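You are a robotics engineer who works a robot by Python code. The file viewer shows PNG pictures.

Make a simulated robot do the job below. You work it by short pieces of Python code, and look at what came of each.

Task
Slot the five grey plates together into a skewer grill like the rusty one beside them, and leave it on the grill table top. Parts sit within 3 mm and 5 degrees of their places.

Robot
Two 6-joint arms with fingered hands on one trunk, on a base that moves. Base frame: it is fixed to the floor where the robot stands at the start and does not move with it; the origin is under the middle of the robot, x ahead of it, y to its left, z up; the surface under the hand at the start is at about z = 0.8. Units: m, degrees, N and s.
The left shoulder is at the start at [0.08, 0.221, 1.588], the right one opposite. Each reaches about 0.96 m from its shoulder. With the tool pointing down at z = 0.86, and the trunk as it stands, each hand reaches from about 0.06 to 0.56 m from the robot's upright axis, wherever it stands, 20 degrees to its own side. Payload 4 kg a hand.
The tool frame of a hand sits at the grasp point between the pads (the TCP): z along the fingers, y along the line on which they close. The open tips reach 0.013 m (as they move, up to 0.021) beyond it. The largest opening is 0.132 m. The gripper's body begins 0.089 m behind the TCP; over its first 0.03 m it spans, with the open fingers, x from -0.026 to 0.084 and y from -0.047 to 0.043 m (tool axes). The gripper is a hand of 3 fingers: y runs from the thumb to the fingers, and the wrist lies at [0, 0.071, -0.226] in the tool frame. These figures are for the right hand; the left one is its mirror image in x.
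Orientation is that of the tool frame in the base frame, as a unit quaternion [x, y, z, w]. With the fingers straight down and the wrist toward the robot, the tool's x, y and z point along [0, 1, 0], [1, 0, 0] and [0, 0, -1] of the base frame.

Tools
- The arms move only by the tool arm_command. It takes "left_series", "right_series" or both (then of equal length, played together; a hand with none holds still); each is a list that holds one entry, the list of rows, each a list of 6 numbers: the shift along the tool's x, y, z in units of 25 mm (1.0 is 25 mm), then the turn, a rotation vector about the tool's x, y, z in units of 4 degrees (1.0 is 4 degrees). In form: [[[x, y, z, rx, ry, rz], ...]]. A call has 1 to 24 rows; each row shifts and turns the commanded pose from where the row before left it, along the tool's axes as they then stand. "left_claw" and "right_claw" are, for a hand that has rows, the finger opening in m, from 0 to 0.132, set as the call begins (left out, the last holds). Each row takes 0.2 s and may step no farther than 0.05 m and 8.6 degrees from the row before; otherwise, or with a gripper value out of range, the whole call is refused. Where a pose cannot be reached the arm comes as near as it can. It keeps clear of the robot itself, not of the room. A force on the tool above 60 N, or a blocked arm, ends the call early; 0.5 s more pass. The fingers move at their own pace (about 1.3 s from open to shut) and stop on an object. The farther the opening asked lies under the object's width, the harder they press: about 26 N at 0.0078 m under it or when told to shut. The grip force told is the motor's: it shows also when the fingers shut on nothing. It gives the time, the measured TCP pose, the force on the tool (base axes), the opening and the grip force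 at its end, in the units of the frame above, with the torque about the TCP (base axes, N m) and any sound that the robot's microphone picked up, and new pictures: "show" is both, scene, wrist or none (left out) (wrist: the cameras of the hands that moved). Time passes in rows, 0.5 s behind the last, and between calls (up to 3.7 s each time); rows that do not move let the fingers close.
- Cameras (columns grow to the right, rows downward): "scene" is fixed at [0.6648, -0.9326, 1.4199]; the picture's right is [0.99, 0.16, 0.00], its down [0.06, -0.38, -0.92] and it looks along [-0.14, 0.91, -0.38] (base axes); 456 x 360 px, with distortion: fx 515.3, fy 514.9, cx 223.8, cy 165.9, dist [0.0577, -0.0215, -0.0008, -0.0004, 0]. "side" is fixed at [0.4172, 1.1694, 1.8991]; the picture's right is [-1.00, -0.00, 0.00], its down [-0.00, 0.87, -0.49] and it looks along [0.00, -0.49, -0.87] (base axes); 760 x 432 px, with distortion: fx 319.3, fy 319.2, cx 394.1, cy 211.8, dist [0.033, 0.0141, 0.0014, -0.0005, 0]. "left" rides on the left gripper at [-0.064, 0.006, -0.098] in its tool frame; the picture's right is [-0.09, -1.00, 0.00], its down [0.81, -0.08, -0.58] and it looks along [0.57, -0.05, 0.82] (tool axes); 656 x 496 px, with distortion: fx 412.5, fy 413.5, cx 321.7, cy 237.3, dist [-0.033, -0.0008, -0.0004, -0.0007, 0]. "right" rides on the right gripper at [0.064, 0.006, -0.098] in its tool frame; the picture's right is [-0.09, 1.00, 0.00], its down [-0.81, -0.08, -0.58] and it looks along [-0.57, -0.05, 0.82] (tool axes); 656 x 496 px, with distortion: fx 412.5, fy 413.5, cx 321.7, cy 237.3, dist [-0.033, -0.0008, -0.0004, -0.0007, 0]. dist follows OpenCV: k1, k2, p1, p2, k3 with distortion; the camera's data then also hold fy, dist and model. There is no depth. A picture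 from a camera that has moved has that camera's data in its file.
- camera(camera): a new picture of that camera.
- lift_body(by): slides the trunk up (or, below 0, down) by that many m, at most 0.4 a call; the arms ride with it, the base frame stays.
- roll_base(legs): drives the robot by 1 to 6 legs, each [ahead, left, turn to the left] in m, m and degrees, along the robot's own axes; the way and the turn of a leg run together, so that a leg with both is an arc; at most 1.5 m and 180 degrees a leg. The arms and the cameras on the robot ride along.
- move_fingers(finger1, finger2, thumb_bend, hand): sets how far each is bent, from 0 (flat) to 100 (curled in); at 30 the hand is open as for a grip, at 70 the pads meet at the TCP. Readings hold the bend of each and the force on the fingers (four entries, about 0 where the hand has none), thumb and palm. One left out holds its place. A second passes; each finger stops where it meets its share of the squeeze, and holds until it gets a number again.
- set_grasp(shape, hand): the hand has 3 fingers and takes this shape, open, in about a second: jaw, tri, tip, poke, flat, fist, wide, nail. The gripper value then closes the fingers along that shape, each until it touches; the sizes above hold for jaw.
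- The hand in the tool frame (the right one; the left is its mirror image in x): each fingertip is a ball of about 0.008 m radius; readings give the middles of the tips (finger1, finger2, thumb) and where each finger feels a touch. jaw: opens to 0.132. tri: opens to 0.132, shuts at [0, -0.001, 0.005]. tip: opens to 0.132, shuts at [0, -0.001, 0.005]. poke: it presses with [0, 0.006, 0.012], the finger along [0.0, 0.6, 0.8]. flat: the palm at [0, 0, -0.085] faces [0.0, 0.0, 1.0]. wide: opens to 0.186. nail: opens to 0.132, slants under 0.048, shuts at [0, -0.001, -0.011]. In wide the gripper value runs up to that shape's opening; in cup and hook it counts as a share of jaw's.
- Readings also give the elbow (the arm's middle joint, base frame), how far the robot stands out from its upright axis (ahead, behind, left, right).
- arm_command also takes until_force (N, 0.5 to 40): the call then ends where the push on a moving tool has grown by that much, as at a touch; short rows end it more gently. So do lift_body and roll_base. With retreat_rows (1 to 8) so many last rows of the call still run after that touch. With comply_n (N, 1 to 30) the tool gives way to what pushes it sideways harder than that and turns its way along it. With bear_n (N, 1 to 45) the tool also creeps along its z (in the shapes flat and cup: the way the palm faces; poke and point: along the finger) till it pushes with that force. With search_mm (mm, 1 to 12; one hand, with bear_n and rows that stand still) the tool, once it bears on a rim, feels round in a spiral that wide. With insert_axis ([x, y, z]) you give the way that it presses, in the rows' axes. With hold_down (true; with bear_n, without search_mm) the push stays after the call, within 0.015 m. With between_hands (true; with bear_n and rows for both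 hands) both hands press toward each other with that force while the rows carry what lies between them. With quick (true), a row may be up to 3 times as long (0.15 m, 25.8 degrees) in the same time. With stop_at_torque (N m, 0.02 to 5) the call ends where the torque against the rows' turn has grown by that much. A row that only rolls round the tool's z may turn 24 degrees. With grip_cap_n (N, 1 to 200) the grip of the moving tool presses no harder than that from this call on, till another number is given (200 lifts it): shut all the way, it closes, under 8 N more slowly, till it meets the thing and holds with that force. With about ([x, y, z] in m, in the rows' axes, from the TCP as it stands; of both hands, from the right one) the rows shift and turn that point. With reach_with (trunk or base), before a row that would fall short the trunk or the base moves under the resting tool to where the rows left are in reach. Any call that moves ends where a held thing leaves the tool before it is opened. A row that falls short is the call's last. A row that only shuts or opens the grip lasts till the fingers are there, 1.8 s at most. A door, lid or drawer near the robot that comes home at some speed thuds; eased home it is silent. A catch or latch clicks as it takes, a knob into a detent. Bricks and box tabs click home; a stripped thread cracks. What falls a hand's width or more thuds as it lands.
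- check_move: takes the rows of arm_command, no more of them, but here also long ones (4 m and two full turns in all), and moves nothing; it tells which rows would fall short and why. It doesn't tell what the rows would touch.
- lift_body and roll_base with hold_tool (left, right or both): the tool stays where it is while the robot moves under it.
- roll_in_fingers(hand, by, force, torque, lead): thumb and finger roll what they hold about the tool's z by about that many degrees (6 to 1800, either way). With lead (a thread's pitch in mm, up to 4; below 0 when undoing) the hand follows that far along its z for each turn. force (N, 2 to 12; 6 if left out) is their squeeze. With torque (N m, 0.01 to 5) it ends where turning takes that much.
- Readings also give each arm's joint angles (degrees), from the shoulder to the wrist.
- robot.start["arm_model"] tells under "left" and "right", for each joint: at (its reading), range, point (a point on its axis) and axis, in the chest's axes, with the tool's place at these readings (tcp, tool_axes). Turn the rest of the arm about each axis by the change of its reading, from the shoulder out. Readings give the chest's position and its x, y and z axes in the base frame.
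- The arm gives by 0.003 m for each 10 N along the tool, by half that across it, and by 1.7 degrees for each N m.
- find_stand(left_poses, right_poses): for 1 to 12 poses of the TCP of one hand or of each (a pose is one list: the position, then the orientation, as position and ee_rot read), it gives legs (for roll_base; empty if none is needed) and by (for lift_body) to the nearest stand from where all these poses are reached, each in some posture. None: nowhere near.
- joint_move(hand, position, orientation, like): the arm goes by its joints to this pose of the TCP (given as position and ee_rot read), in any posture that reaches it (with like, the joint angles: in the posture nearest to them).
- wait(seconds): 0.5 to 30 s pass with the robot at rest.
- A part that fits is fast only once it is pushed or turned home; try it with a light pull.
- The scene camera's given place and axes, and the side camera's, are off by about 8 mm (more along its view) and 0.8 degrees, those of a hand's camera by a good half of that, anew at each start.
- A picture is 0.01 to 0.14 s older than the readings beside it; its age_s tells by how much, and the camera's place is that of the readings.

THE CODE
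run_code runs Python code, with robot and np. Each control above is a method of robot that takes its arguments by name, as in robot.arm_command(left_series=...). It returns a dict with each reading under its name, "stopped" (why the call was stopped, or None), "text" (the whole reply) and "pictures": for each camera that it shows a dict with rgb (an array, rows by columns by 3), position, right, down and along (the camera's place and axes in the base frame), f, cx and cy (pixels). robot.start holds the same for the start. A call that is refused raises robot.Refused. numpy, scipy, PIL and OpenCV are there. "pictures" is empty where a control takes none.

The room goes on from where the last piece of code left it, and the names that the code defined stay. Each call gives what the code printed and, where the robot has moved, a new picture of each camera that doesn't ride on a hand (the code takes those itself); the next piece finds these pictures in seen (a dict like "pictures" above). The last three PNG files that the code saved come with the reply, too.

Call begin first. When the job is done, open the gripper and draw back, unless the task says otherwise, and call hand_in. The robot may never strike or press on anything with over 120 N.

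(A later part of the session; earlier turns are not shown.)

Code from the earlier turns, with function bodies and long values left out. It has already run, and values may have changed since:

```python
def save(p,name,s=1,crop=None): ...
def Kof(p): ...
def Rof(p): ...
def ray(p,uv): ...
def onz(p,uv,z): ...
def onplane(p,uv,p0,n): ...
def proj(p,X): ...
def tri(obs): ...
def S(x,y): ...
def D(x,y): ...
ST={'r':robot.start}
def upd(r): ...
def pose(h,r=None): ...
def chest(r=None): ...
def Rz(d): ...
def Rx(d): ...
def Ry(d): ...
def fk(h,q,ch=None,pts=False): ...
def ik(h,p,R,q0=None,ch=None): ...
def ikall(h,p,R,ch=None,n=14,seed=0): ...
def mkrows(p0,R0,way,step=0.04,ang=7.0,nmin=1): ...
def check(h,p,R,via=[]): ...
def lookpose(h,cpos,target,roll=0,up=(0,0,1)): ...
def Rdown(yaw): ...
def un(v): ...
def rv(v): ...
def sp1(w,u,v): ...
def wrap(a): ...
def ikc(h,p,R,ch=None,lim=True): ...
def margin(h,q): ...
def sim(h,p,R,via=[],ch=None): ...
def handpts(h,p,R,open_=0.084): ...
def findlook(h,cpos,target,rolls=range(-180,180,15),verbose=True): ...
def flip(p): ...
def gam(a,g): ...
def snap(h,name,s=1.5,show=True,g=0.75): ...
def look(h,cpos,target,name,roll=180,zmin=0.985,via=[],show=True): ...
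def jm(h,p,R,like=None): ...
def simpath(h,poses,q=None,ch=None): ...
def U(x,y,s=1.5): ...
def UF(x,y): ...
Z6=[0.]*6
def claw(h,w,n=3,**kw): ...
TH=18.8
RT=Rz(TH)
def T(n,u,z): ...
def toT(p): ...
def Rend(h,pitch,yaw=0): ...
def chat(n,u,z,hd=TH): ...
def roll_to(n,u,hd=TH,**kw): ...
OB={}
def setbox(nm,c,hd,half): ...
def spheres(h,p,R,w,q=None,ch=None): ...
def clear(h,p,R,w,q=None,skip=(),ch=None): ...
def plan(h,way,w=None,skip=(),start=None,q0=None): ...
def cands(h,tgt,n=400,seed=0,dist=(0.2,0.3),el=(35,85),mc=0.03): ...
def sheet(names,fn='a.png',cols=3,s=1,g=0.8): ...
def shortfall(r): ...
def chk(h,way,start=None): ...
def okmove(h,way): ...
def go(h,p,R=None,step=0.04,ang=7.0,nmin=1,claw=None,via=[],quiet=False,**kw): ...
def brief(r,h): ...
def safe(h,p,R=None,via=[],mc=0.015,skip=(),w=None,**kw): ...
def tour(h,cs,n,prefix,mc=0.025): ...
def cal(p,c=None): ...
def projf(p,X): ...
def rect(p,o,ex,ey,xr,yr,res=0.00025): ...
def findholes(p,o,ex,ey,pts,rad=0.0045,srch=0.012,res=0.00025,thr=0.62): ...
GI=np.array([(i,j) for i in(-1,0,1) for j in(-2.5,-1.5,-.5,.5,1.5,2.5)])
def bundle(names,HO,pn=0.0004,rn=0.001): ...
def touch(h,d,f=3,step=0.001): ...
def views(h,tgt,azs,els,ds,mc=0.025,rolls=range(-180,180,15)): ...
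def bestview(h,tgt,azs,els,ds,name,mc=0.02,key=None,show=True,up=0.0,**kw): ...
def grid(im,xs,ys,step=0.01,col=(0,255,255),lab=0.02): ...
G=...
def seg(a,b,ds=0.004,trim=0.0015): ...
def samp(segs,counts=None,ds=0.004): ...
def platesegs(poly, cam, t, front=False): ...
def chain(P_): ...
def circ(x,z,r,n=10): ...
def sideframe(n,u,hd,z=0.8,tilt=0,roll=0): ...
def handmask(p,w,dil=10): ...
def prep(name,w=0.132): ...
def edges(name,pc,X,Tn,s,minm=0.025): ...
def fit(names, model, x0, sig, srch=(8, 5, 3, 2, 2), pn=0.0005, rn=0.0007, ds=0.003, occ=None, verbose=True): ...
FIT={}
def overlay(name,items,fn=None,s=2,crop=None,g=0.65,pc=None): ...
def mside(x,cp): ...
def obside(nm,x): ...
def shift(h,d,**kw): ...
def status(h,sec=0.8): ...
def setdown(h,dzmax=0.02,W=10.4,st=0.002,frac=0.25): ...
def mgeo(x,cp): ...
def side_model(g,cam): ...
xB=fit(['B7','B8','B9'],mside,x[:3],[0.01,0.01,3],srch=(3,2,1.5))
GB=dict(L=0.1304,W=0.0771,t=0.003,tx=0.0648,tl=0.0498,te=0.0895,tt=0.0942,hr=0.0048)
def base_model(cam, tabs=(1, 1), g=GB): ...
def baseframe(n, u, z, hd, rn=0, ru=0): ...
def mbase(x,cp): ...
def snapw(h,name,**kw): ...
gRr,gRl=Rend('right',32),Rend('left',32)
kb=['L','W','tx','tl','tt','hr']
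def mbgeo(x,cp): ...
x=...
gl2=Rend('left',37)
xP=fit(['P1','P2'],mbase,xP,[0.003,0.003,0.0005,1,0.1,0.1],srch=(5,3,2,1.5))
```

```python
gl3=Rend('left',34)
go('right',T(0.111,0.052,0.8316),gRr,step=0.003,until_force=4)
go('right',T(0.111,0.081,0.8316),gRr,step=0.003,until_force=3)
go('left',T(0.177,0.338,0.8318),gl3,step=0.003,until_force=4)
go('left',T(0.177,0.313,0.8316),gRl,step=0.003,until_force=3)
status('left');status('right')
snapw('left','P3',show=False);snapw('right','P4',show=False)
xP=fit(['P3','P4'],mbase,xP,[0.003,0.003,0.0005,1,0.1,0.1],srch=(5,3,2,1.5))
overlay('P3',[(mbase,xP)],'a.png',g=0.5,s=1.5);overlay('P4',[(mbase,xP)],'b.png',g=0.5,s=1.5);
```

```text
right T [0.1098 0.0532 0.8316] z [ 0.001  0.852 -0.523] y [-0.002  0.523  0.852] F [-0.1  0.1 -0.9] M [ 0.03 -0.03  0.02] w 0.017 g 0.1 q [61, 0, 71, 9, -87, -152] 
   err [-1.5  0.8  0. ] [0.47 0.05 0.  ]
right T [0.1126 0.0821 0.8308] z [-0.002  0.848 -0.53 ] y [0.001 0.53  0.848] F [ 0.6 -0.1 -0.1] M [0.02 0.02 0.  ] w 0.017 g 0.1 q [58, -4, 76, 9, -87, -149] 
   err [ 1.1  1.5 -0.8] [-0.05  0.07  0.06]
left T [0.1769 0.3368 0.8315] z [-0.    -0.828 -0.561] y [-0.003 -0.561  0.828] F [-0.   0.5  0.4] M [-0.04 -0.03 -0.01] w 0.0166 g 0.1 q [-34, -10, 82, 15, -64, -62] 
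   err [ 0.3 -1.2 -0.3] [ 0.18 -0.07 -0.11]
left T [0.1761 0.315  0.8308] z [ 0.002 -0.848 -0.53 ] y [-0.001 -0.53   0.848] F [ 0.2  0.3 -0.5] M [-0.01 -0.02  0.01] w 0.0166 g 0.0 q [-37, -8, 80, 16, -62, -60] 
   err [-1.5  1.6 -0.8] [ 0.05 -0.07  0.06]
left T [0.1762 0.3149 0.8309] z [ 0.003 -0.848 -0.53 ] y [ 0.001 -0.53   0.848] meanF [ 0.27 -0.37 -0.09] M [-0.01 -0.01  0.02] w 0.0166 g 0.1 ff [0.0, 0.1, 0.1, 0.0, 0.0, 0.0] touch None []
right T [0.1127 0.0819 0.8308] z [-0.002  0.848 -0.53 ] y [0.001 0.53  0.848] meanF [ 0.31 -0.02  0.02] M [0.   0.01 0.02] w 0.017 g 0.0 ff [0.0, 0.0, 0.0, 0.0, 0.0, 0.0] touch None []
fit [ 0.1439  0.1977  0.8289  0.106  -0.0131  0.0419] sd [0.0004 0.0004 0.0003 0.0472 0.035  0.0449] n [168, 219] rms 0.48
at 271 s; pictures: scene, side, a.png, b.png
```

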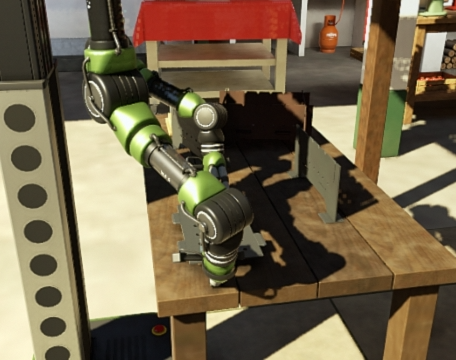

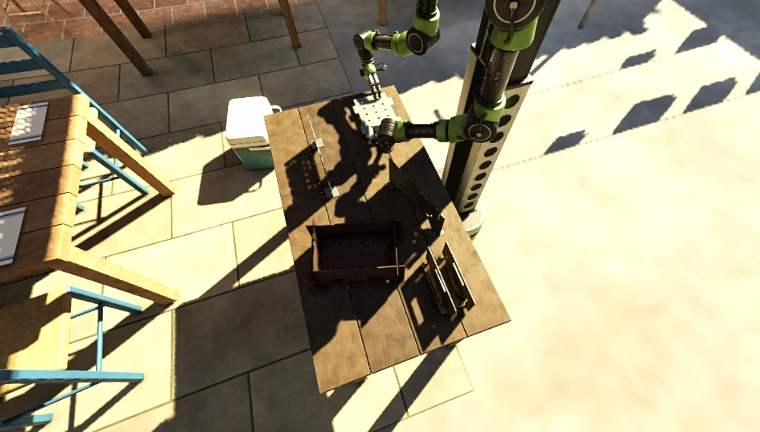

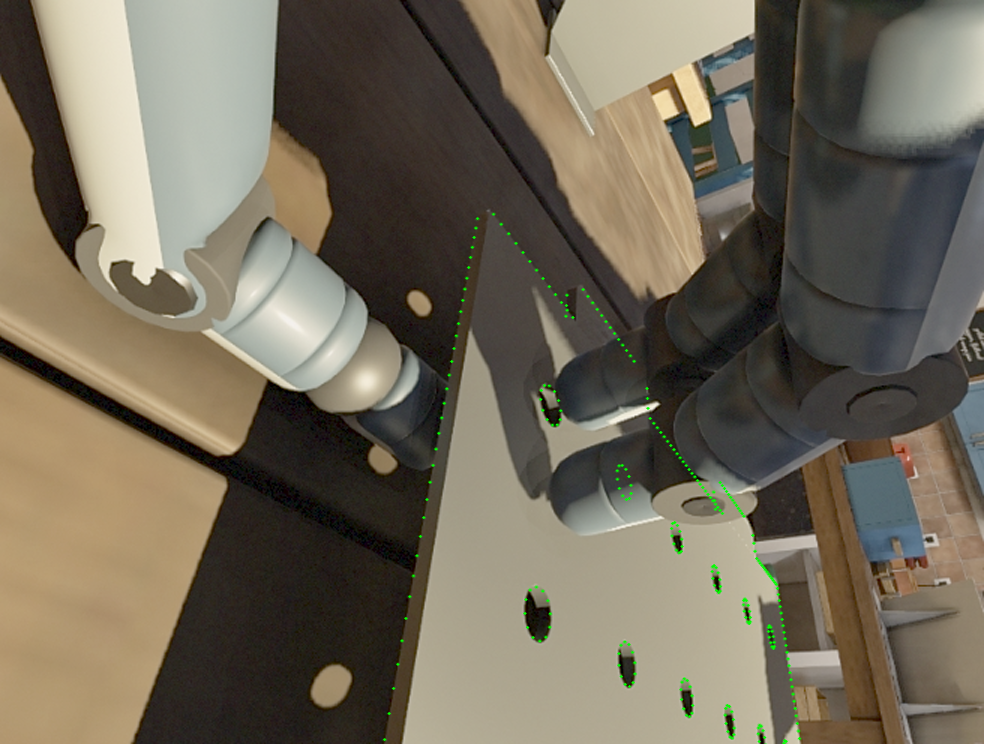

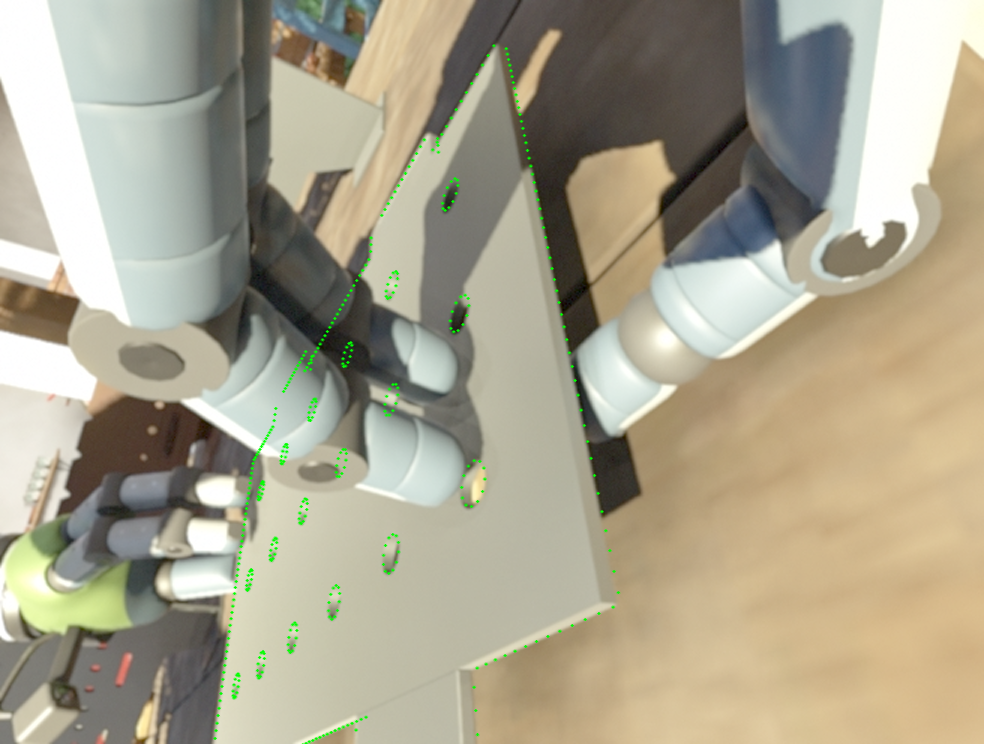

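```python
go('right',T(0.1215,0.0835,0.8312),gRr,step=0.003,until_force=3)
go('left',T(0.1665,0.3115,0.8312),gRl,step=0.003,until_force=3)
def both(rowsL,rowsR,**kw):
    n=len(rowsL)
    for i in range(0,n,24):
        r=upd(robot.arm_command(left_series=[rowsL[i:i+24]],right_series=[rowsR[i:i+24]],**kw))
        if shortfall(r) and not r['stopped']: r['stopped']='fell short'
        if r['stopped']: brief(r,'left');brief(r,'right');break
    return r
def status2(sec=0.8):
    r=upd(robot.wait(seconds=sec))
    for h in('left','right'):
        p,R=pose(h);Rt=RT.T@R
        print(h,'T',toT(p),'z',Rt[:,2].round(3),'x',Rt[:,0].round(3),'meanF',(np.array(r[h+'_mean force'])@RT).round(2),'M',(np.array(r[h+'_ft_torque'])@RT).round(2),'w',r[h+'_grip_width'],'g',r[h+'_finger_force'],'ff',r[h+'_finger forces'],'\n    touch',r.get(h+'_touch'),'tips',r[h+'_fingertips'])
    return r
r=both([Z6]*8,[Z6]*8,left_claw=0.0,right_claw=0.0);print([(k,r[k]) for k in r if k not in robot.start and 'touch' not in k and 'mean' not in k])
r=status2()
```

```text
right T [0.12   0.0824 0.8305] z [-0.003  0.848 -0.53 ] y [0.002 0.53  0.848] F [ 0.3 -0.5  0.8] M [ 0.01 -0.    0.01] w 0.017 g 0.0 q [56, -4, 75, 10, -86, -148] 
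   err [-1.1 -1.5 -0.7] [-0.06  0.17  0.12]
left T [0.1677 0.31   0.8323] z [ 0.003 -0.848 -0.53 ] y [ 0.001 -0.53   0.848] F [ 0.3 -0.9  0.7] M [-0.02  0.02  0.  ] w 0.0166 g 0.1 q [-38, -9, 81, 16, -61, -58] 
   err [ 1.7 -1.   1.1] [ 0.04 -0.01  0.16]
[("left joints allow a turn about the tool's z of", [230.0, -280.0]), ("right joints allow a turn about the tool's z of", [70.0, -20.0])]
left T [0.1667 0.3096 0.8315] z [ 0.002 -0.854 -0.52 ] x [1.    0.002 0.001] meanF [-0.46 -2.61  0.31] M [-0.4   0.02 -0.06] w 0.004 g 25.6 ff [12.8, 11.5, 0.1, 0.0, 24.5, 0.1] 
    touch [[-0.0123, 0.0064, 0.0116], [0.0113, 0.0062, 0.0113], [0.0006, -0.004, 0.0001]] tips [[-0.0123, 0.0084, 0.005], [0.012, 0.009, 0.0045], [0.0003, -0.0086, 0.0028]]
right T [0.1203 0.0841 0.8313] z [ 0.     0.854 -0.52 ] x [-1.     0.001  0.   ] meanF [0.54 2.55 1.46] M [ 0.34 -0.01  0.01] w 0.0035 g 26.4 ff [12.5, 12.3, 0.0, 0.0, 23.1, 0.0] 
    touch [[0.0107, 0.0056, 0.0116], [-0.0123, 0.0067, 0.0121], [-0.0006, -0.0037, -0.0003]] tips [[0.0116, 0.009, 0.005], [-0.0117, 0.0095, 0.0052], [-0.0004, -0.0087, 0.0033]]
at 276 s; pictures: scene, side
```

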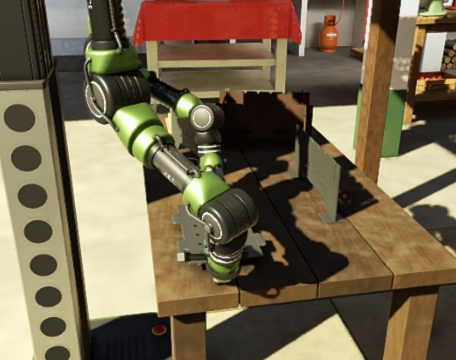

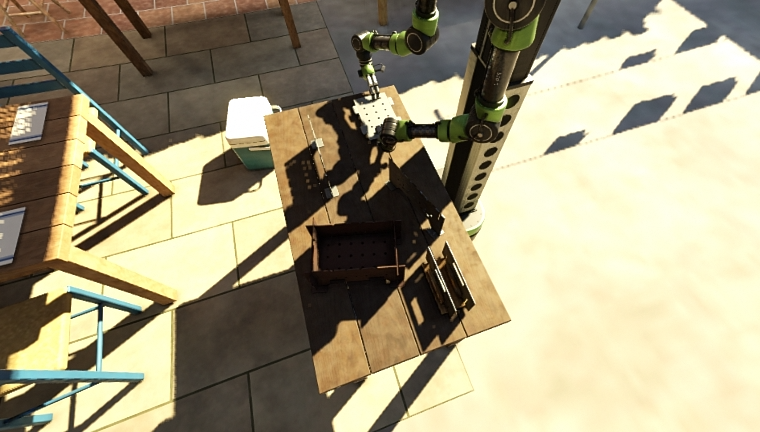

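```python
def move2(d=(0,0,0),rot=(0,0,0),about=None,dpitch=0,n=None,dl=(0,0,0),dr=(0,0,0),step=0.004,ang=1.5,**kw):
    # d, rot (deg rotvec) in table axes; dpitch: each hand's own change of pitch about its pinch line
    d=RT@np.array(d,float);w=RT@np.radians(np.array(rot,float))
    c=(pose('left')[0]+pose('right')[0])/2 if about is None else about
    n=n or int(max(1,np.ceil(max(np.linalg.norm(d),np.linalg.norm(dl),np.linalg.norm(dr))/step),np.ceil(max(np.degrees(np.linalg.norm(w)),abs(dpitch))/ang)))
    RW={}
    for h,e in(('left',dl),('right',dr)):
        p0,R0=pose(h);way=[];piv=np.array([0,0,0.004])
        for k in range(1,n+1):
            t=k/n;Q=rv(w*t);R=Q@R0@Rx(dpitch*t);pv=c+Q@(p0+R0@piv-c)+d*t+RT@np.array(e,float)*t
            way.append((pv-R@piv,R))
        RW[h],ps=mkrows(p0,R0,way,1,90);mm,j,_=simpath(h,ps)
        if mm<2 or j>15: raise RuntimeError(f'{h} margin {mm} jump {j}')
    return both(RW['left'],RW['right'],**kw)
print((RT.T@(pose('right')[1]@Rx(10)))[:,2])
move2((0,0,0.012),step=0.002);r=status2()
```

```text
[ 0.0002  0.7506 -0.6607]
left T [0.1672 0.3075 0.8433] z [-0.    -0.853 -0.523] x [ 1.    -0.001  0.001] meanF [-0.67 -2.7  -4.69] M [-0.35  0.01 -0.04] w 0.0045 g 26.1 ff [11.1, 10.2, 0.0, 0.1, 26.4, 0.1] 
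    touch [[-0.0117, 0.0044, 0.0114], [0.0106, 0.0057, 0.0103], [0.0002, -0.0056, -0.0013]] tips [[-0.0127, 0.0072, 0.0042], [0.0119, 0.0082, 0.0043], [0.0004, -0.0095, 0.0024]]
right T [0.1208 0.0831 0.8426] z [ 0.001  0.853 -0.523] x [-1.     0.002  0.002] meanF [ 0.44  2.42 -4.76] M [ 0.35 -0.02  0.01] w 0.0028 g 26.1 ff [10.7, 11.3, 0.0, 0.0, 26.7, 0.1] 
    touch [[0.0108, 0.0045, 0.0121], [-0.0126, 0.0048, 0.012], [0.0007, -0.0057, -0.0001]] tips [[0.0113, 0.007, 0.0055], [-0.0121, 0.007, 0.0052], [0.0002, -0.0101, 0.0048]]
at 279 s; pictures: scene, side
```

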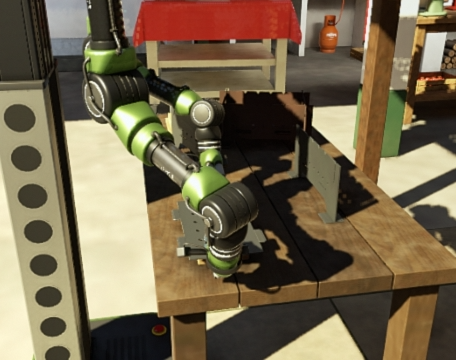

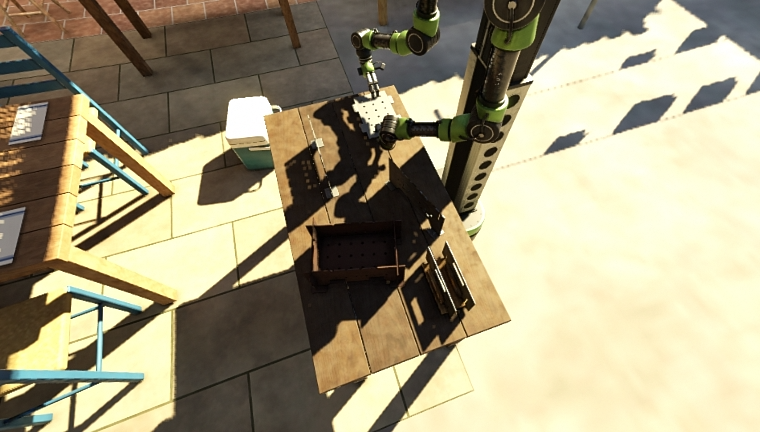

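```python
setbox('bars',T(0.145,0.197,0.813),TH,(0.055,0.112,0.014));OB.pop('base')
for d in[(0,0,0.02),(0.17,0,0.02),(0.17,0.184,0.02),(0.22,0.184,0.02)]:
    print([ (lambda p,R:clear(h,p,R,0.003,[q for q in ikc(h,p,R) if q[5]<0][0],skip=('other','table','bars')))(pose(h)[0]+RT@np.array(d),pose(h)[1]) for h in('left','right')])
move2((0,0,0.02),step=0.003)
r=move2((0.175,0,0),step=0.008)
if not r['stopped']: r=move2((0,0.184,0),step=0.008)
r=status2()
snapw('left','P5');snapw('right','P6');
```

```text
[(0.057970542804591435, 'A:17'), (0.31079217087934236, 'Bf:0')]
[(0.0613647238805452, 'B:16'), (0.1754305880493578, 'Bf:0')]
[(0.05373738470398876, 'A:14'), (0.12078246722996017, 'B:12')]
[(0.02927822952565762, 'B:7'), (0.07397368218963518, 'B:12')]
left T [0.3431 0.4914 0.8647] z [-0.006 -0.847 -0.531] x [ 1.    -0.004 -0.005] meanF [-0.59 -2.25 -5.03] M [-0.46 -0.05  0.03] w 0.0038 g 26.1 ff [11.4, 13.3, 0.0, 0.0, 30.0, 0.0] 
    touch [[-0.011, 0.0048, 0.0125], [0.0118, 0.0049, 0.0123], [-0.0008, -0.0062, -0.0007]] tips [[-0.0127, 0.0072, 0.0042], [0.012, 0.0086, 0.005], [0.0004, -0.0095, 0.0024]]
right T [0.2966 0.2663 0.8605] z [ 0.002  0.851 -0.525] x [-1.     0.002 -0.   ] meanF [ 0.14  1.92 -4.65] M [ 0.51  0.03 -0.03] w 0.0036 g 26.3 ff [13.3, 13.4, 0.0, 0.1, 31.4, 0.0] 
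    touch [[0.0118, 0.0051, 0.0123], [-0.0115, 0.0048, 0.0121], [0.0, -0.0052, -0.0002]] tips [[0.0121, 0.0082, 0.0058], [-0.0118, 0.0078, 0.0051], [0.0004, -0.0096, 0.0026]]
at 292 s; pictures: scene, side, P5.png, P6.png
```

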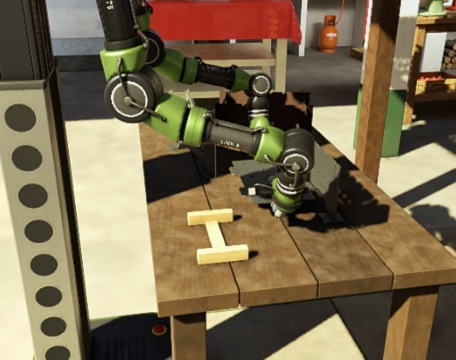

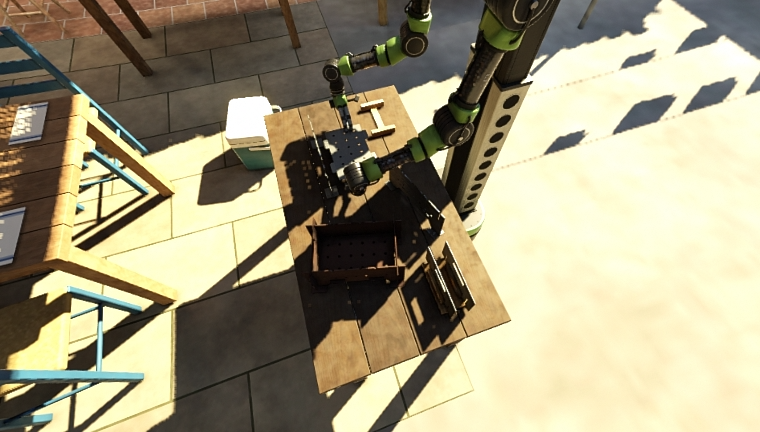

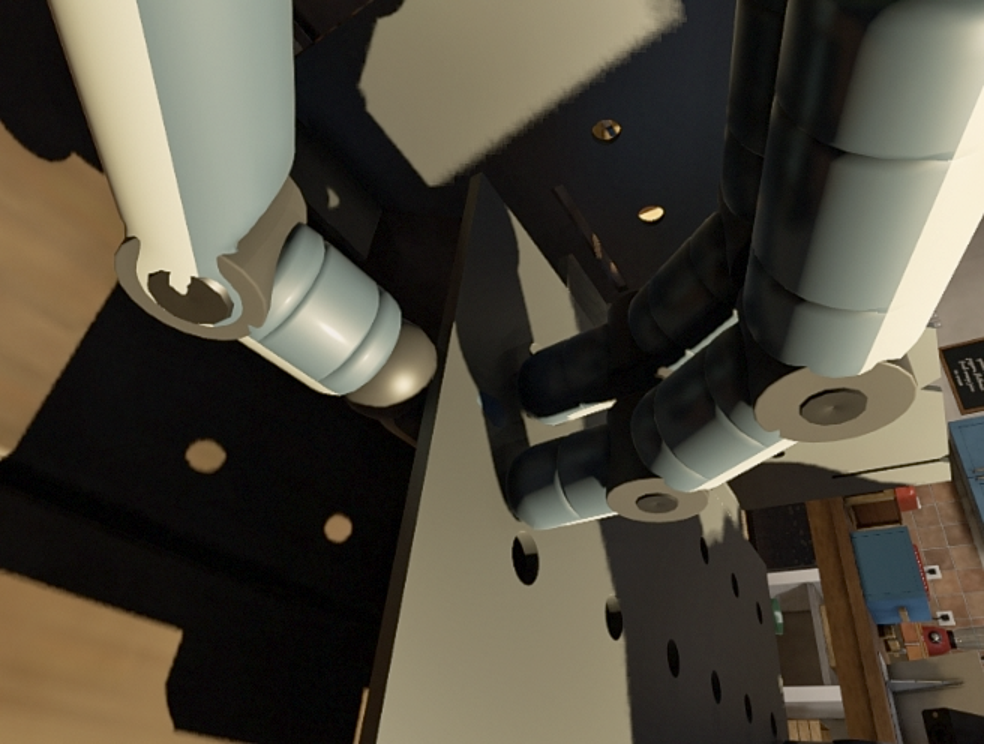

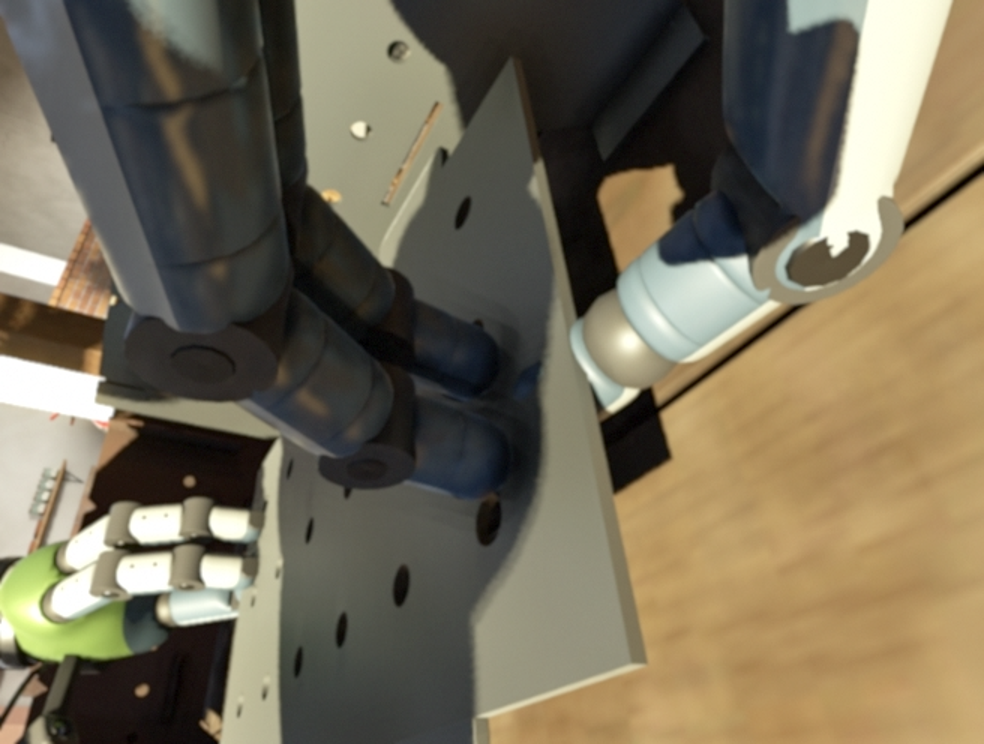

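```python
def toworld(o,B,sg): return [(o+B@np.array(a),o+B@np.array(b)) for a,b in sg]
def hitrect(cp,X,o,B,ax,lo,hi,eps=0.004):
    c=(cp-o)@B;Y=(X-o)@B;den=Y[:,ax]-c[ax];t=-c[ax]/np.where(np.abs(den)<1e-9,1e-9,den);H=c+t[:,None]*(Y-c)
    oth=[i for i in range(3) if i!=ax];L=np.linalg.norm(Y-c,axis=1)
    return (t>0)&(t<1)&(np.abs(Y[:,ax])>0.0017)&(H[:,oth]>np.array(lo)).all(1)&(H[:,oth]<np.array(hi)).all(1)
def occ_base(xp):
    o,B=baseframe(*xp)
    return lambda cp,X: hitrect(cp,X,o,B,2,(-0.135,-0.081),(0.135,0.081))|hitrect(cp,X,o,B,2,(-0.093,-0.099),(-0.037,0.099))|hitrect(cp,X,o,B,2,(0.037,-0.099),(0.093,0.099))
def occ_side(xs):
    o,B=sideframe(*xs)
    return lambda cp,X: hitrect(cp,X,o,B,1,(-0.162,0.028),(0.162,0.152))|hitrect(cp,X,o,B,1,(-0.162,0),(-0.1,0.03))|hitrect(cp,X,o,B,1,(0.1,0),(0.162,0.03))
def anyocc(*fs): return lambda cp,X: np.any([f(cp,X) for f in fs],axis=0)
I3=np.eye(3);O3=np.zeros(3)
def mPB(x,cp): return O3,I3,toworld(*mbase(x[:6],cp))+toworld(*mside(x[6:9],cp))
def tabs_rel(xp,xs,s):
    o,B=baseframe(*xp);os_,Bs=sideframe(*xs);out={}
    for nm,c in(('L',-0.065),('R',0.065)):
        q=(o+B@np.array([c,s*0.0952,0])-os_)@Bs
        out[nm]=dict(du=round(-(q[0]-c)*1000,2),dz=round((q[2]-G['sz'])*1000,2),gap=round((-s*q[1]-0.0015)*1000,2))
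    return out
def zoom(name,items,X,half=45,s=6,g=0.55):
    pc=FIT.get(name) or cal(name);uv=projf(pc,np.array(X));x0,y0=int(np.clip(uv[0]-half,0,656-2*half)),int(np.clip(uv[1]-half,0,496-2*half))
    return overlay(name,items,None,s,(x0,y0,x0+2*half,y0+2*half),g)
def measPB(tag,xp,xb,sb=(0.0004,0.0004,0.08),srch=(8,5,3,2,1.5),sp_=(0.004,0.004,0.004,1.5,1.5,2)):
    snapw('left',tag+'l',show=False);snapw('right',tag+'r',show=False);nm=[tag+'l',tag+'r']
    x=fit(nm,mPB,np.r_[xp,xb],np.r_[sp_,sb],srch=srch,occ=anyocc(occ_base(xp),occ_side(xb)),pn=0.0007,rn=0.001)
    print(tabs_rel(x[:6],x[6:],1));it=[(mbase,x[:6]),(mside,x[6:])]
    sheet([overlay(n,it,None,1.25,g=0.55) for n in nm],'a.png',2,g=1)
    o,B=baseframe(*x[:6]);sheet([zoom(nm[0],[],o+B@[-0.07,0.097,0],65),zoom(nm[1],[],o+B@[0.07,0.097,0],65),zoom(nm[0],it,o+B@[-0.07,0.097,0],65),zoom(nm[1],it,o+B@[0.07,0.097,0],65)],'b.png',2,0.8,g=1)
    return x[:6],x[6:]
move2(dpitch=-9,ang=1.0);r=status2()
xP,xB2=measPB('Q1',[0.32,0.380,0.8595,0.1,0.7,0],xB,srch=(14,10,6,4,3,2,1.5))
```

```text
left T [0.3449 0.4937 0.8629] z [-0.001 -0.919 -0.395] x [ 1.     0.001 -0.005] meanF [-0.63 -3.45 -5.28] M [-0.16 -0.02  0.04] w 0.0047 g 26.0 ff [10.4, 10.0, 0.0, 0.1, 25.5, 0.0] 
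    touch [[-0.0111, 0.0038, 0.0059], [0.012, 0.0036, 0.006], [-0.0002, -0.0029, -0.0008]] tips [[-0.0127, 0.0072, 0.0042], [0.0125, 0.0077, 0.0036], [-0.0003, -0.0082, 0.0014]]
right T [0.2984 0.2674 0.8607] z [ 0.002  0.918 -0.396] x [-1.     0.001 -0.001] meanF [ 0.65  3.75 -4.57] M [ 0.2   0.03 -0.01] w 0.0045 g 26.4 ff [11.1, 11.3, 0.0, 0.0, 27.1, 0.1] 
    touch [[0.0109, 0.0027, 0.007], [-0.0116, 0.0027, 0.0069], [0.0001, -0.0045, -0.0005]] tips [[0.0114, 0.0065, 0.0049], [-0.0118, 0.0078, 0.0051], [0.0001, -0.009, 0.0022]]
fit [0.3219 0.3802 0.8602 0.212  0.7372 0.2428 0.4419 0.3825 0.1355] sd [0.0003 0.0003 0.0001 0.055  0.0402 0.0552 0.0003 0.0003 0.0611] n [240, 236] rms 0.47
{'L': {'du': np.float64(-1.83), 'dz': np.float64(4.11), 'gap': np.float64(23.39)}, 'R': {'du': np.float64(-1.82), 'dz': np.float64(2.44), 'gap': np.float64(23.21)}}
at 295 s; pictures: scene, side, a.png, b.png
```

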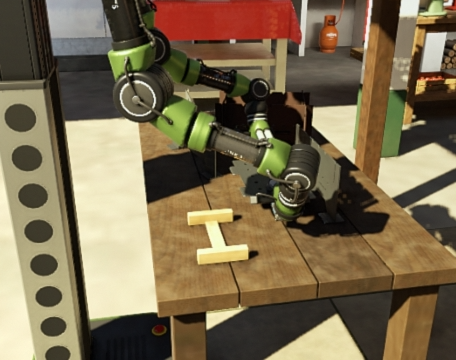

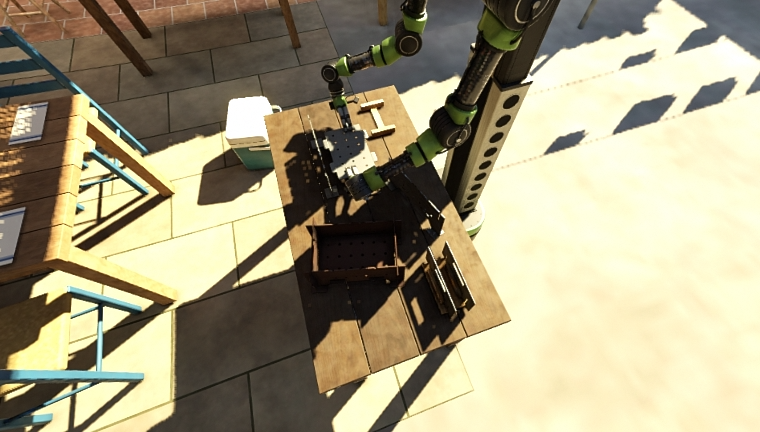

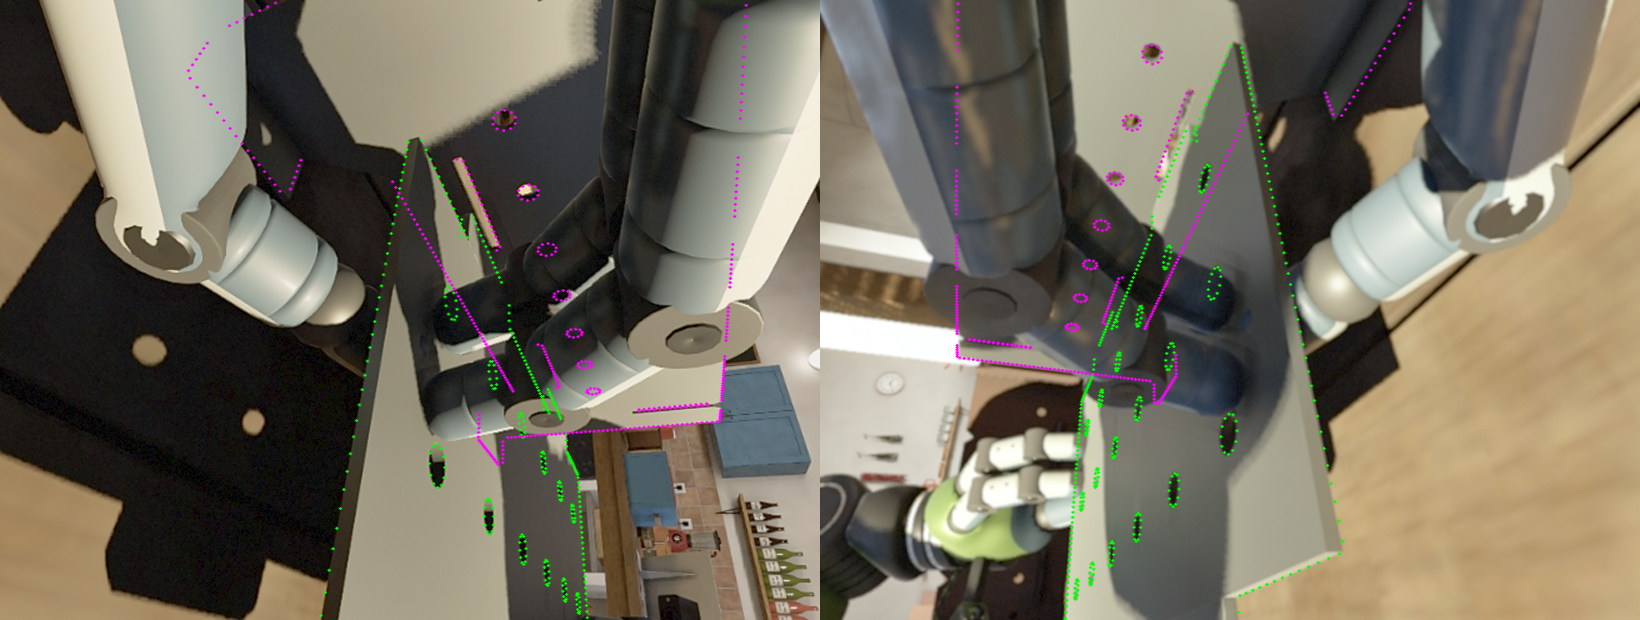

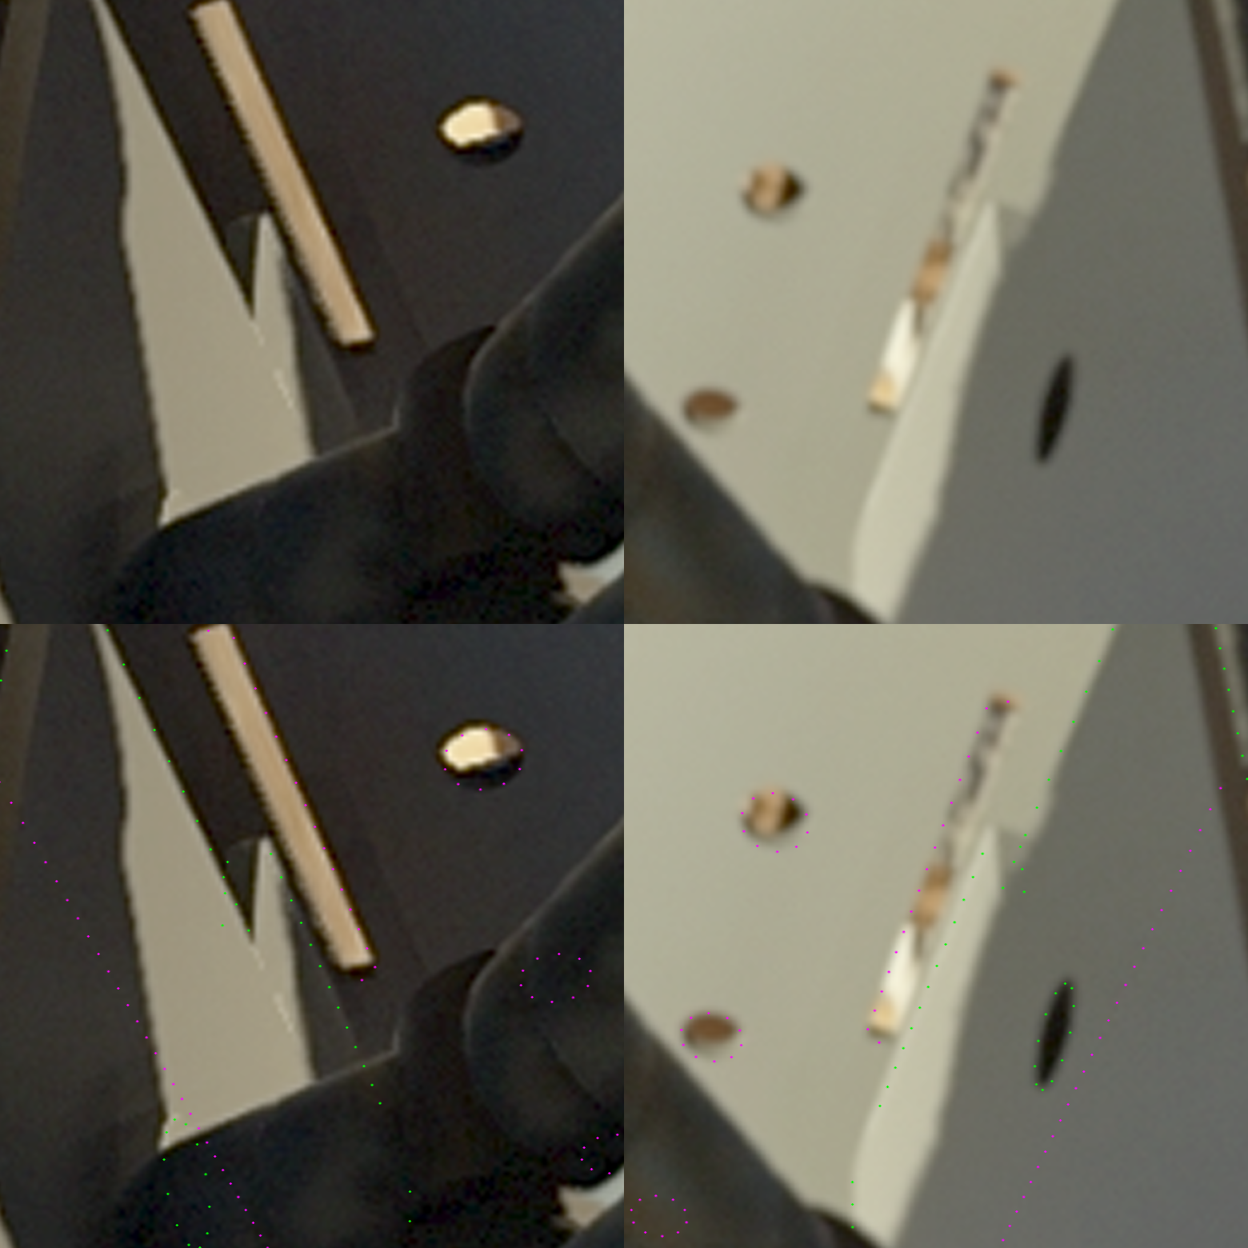

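```python
def correct(xp,xb,gap,dz0=0.0,ru_t=0.0,ten=0.0,**kw):
    t=tabs_rel(xp,xb,1);dzm=(t['L']['dz']+t['R']['dz'])/2000;rn=-np.degrees((t['L']['dz']-t['R']['dz'])/130)
    du=-(t['L']['du']+t['R']['du'])/2000;dn=(t['L']['gap']+t['R']['gap'])/2000-gap;dh=xb[2]-xp[3];dru=ru_t-xp[5]
    d=np.array([dn,du,-dzm+dz0-np.radians(dru)*0.095]);print('move',d*1000,rn,dru,dh)
    r=move2(d,(rn,-dru,dh),dl=(0,-ten,0),dr=(0,ten,0),step=0.003,**kw)
    return np.array(xp)+np.r_[d,dh,rn,dru]
xP=correct(xP,xB2,0.004,ten=0.001);r=status2()
xP,xB2=measPB('Q2',xP,xB,srch=(5,3,2,1.5))
```

```text
move [19.3     1.825  -2.8725] -0.7360303983603654 -0.24275306003539113 -0.07653519041712384
left T [0.3631 0.4945 0.8583] z [-0.006 -0.926 -0.377] x [ 1.    -0.002 -0.011] meanF [ 0.11  1.24 -5.15] M [-0.15  0.01  0.02] w 0.005 g 25.9 ff [10.7, 10.6, 0.0, 0.1, 26.5, 0.0] 
    touch [[-0.0104, 0.0033, 0.0056], [0.0122, 0.0034, 0.0055], [0.0002, -0.0028, 0.0003]] tips [[-0.012, 0.0073, 0.0039], [0.0125, 0.0077, 0.0036], [-0.0003, -0.0082, 0.0014]]
right T [0.317  0.2692 0.8592] z [ 0.     0.913 -0.407] x [-1.     0.002  0.004] meanF [-0.29 -1.12 -4.51] M [ 0.18 -0.01  0.  ] w 0.0044 g 26.3 ff [11.3, 11.6, 0.1, 0.0, 27.6, 0.1] 
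    touch [[0.0102, 0.0034, 0.0066], [-0.0118, 0.0033, 0.0076], [0.0001, -0.0036, 0.0]] tips [[0.0114, 0.0065, 0.0049], [-0.0124, 0.0075, 0.0054], [0.0001, -0.009, 0.0022]]
fit [ 0.3405  0.3833  0.8572  0.1324 -0.0056 -0.1862  0.4419  0.3819  0.2403] sd [0.0003 0.0004 0.0001 0.0572 0.0377 0.0589 0.0003 0.0003 0.0473] n [289, 242] rms 0.47
{'L': {'du': np.float64(1.57), 'dz': np.float64(-0.44), 'gap': np.float64(4.58)}, 'R': {'du': np.float64(1.57), 'dz': np.float64(-0.43), 'gap': np.float64(4.83)}}
at 298 s; pictures: scene, side, a.png, b.png
```

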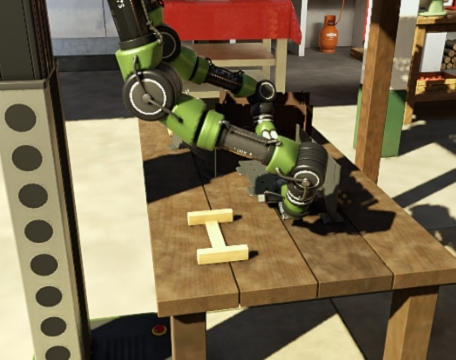

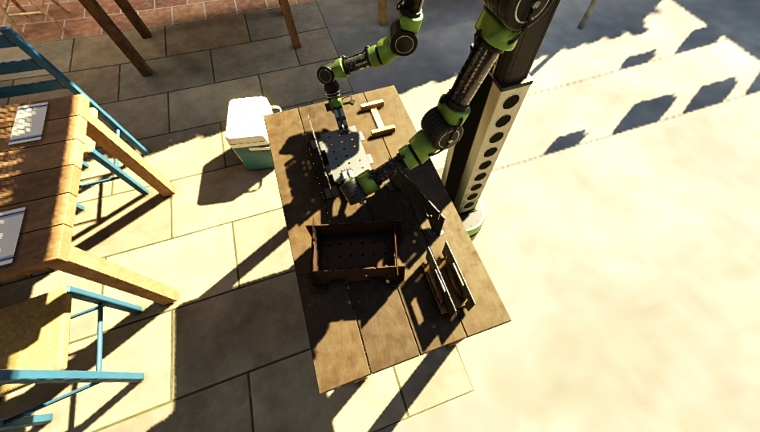

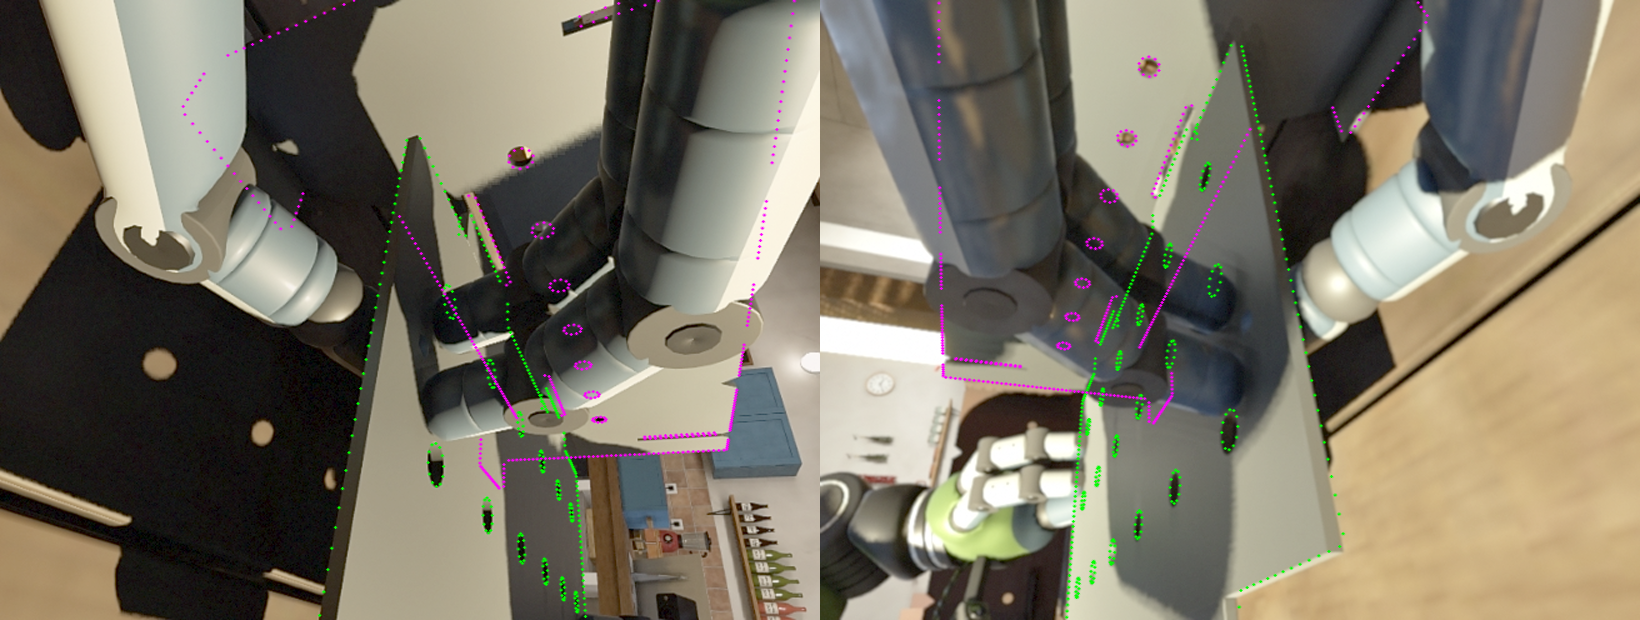

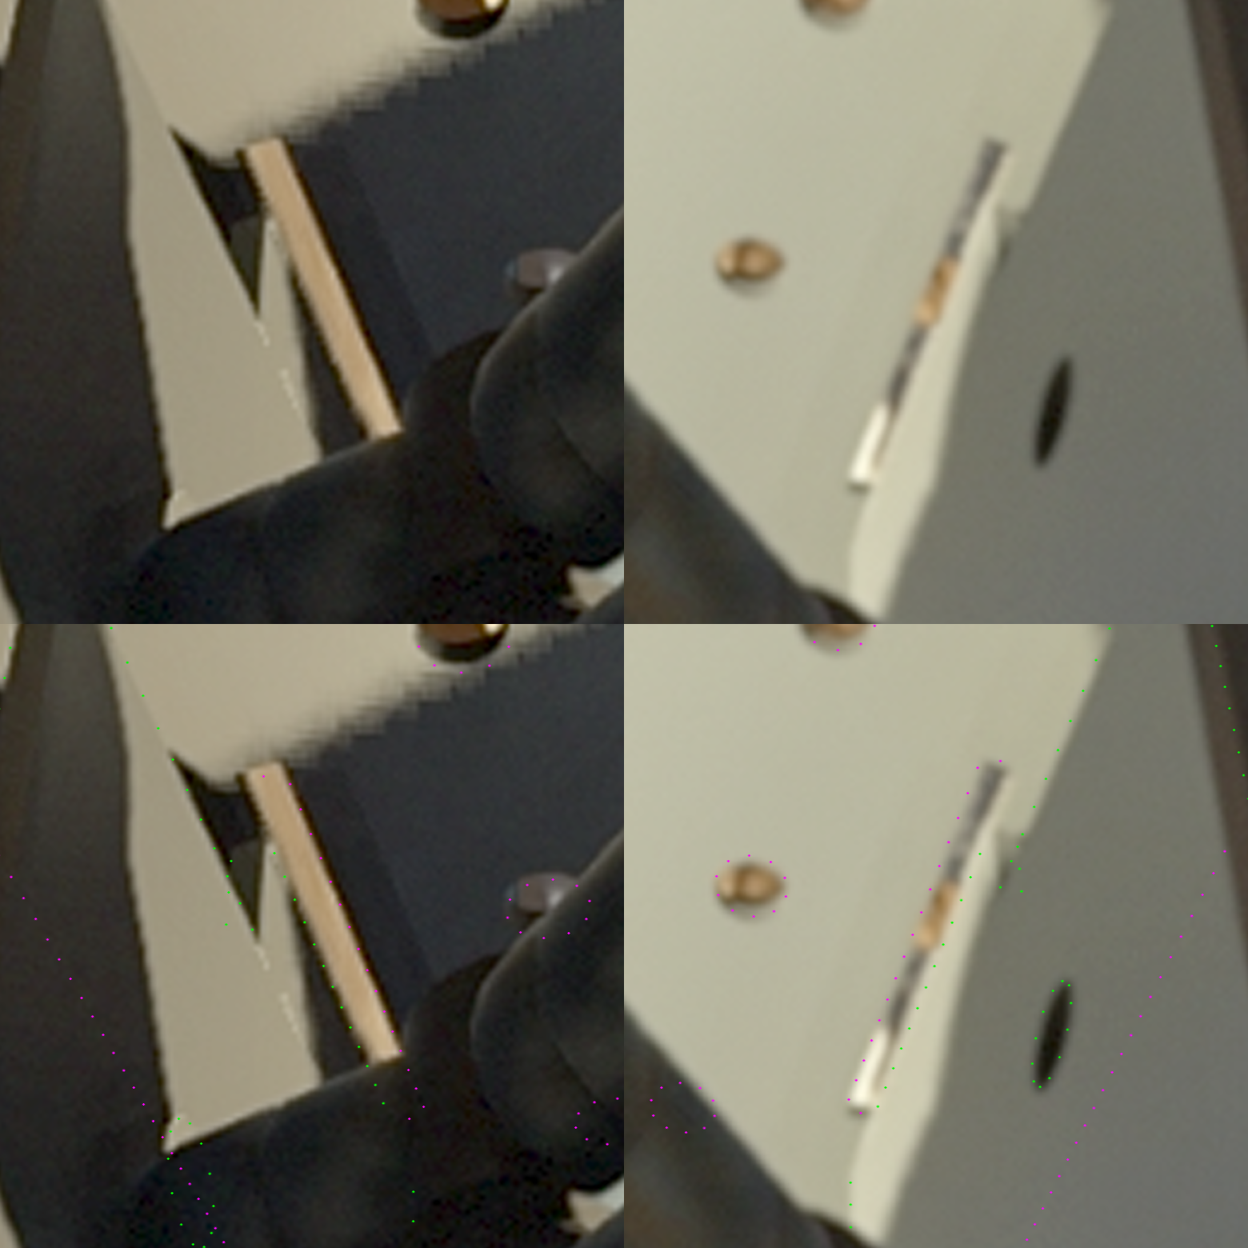

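```python
def forces(sec=0.6):
    r=upd(robot.wait(seconds=sec));FL,FR=np.array(r['left_mean force'])@RT,np.array(r['right_mean force'])@RT
    print('L',toT(r['left_position']),FL.round(1),'R',toT(r['right_position']),FR.round(1),'sum',(FL+FR).round(1));return FL+FR
move2((0.003,-0.0013,0.0004),step=0.0015);forces()
xP,xB2=measPB('Q3',xP+[0.003,-0.0013,0.0004,0,0,0],xB,srch=(4,3,2,1.5))
t=tabs_rel(xP,xB2,1)
if abs(t['L']['du'])<1.0 and abs(t['L']['dz'])<0.7 and abs(t['R']['dz'])<0.7:
    tot=0
    for i in range(4):
        move2((0.0025,0,0),step=0.001);tot+=0.0025;F=forces()
        if F[0]<-2.5: break
    xP,xB2=measPB('Q4',xP+[tot,0,0,0,0,0],xB2,sb=(0.002,0.001,0.5),srch=(5,3,2,1.5))
```

```text
L [0.3666 0.4923 0.8592] [ 0.2  1.5 -5.2] R [0.319  0.2682 0.8611] [-0.3 -1.8 -4.7] sum [-0.  -0.2 -9.9]
fit [ 0.343   0.3811  0.8574 -0.1147 -0.0088 -0.1466  0.4419  0.3821  0.2883] sd [0.0003 0.0003 0.0001 0.056  0.0359 0.0537 0.0003 0.0003 0.0479] n [296, 252] rms 0.44
{'L': {'du': np.float64(-1.15), 'dz': np.float64(-0.15), 'gap': np.float64(1.74)}, 'R': {'du': np.float64(-1.15), 'dz': np.float64(-0.13), 'gap': np.float64(2.65)}}
at 301 s; pictures: scene, side, a.png, b.png
```

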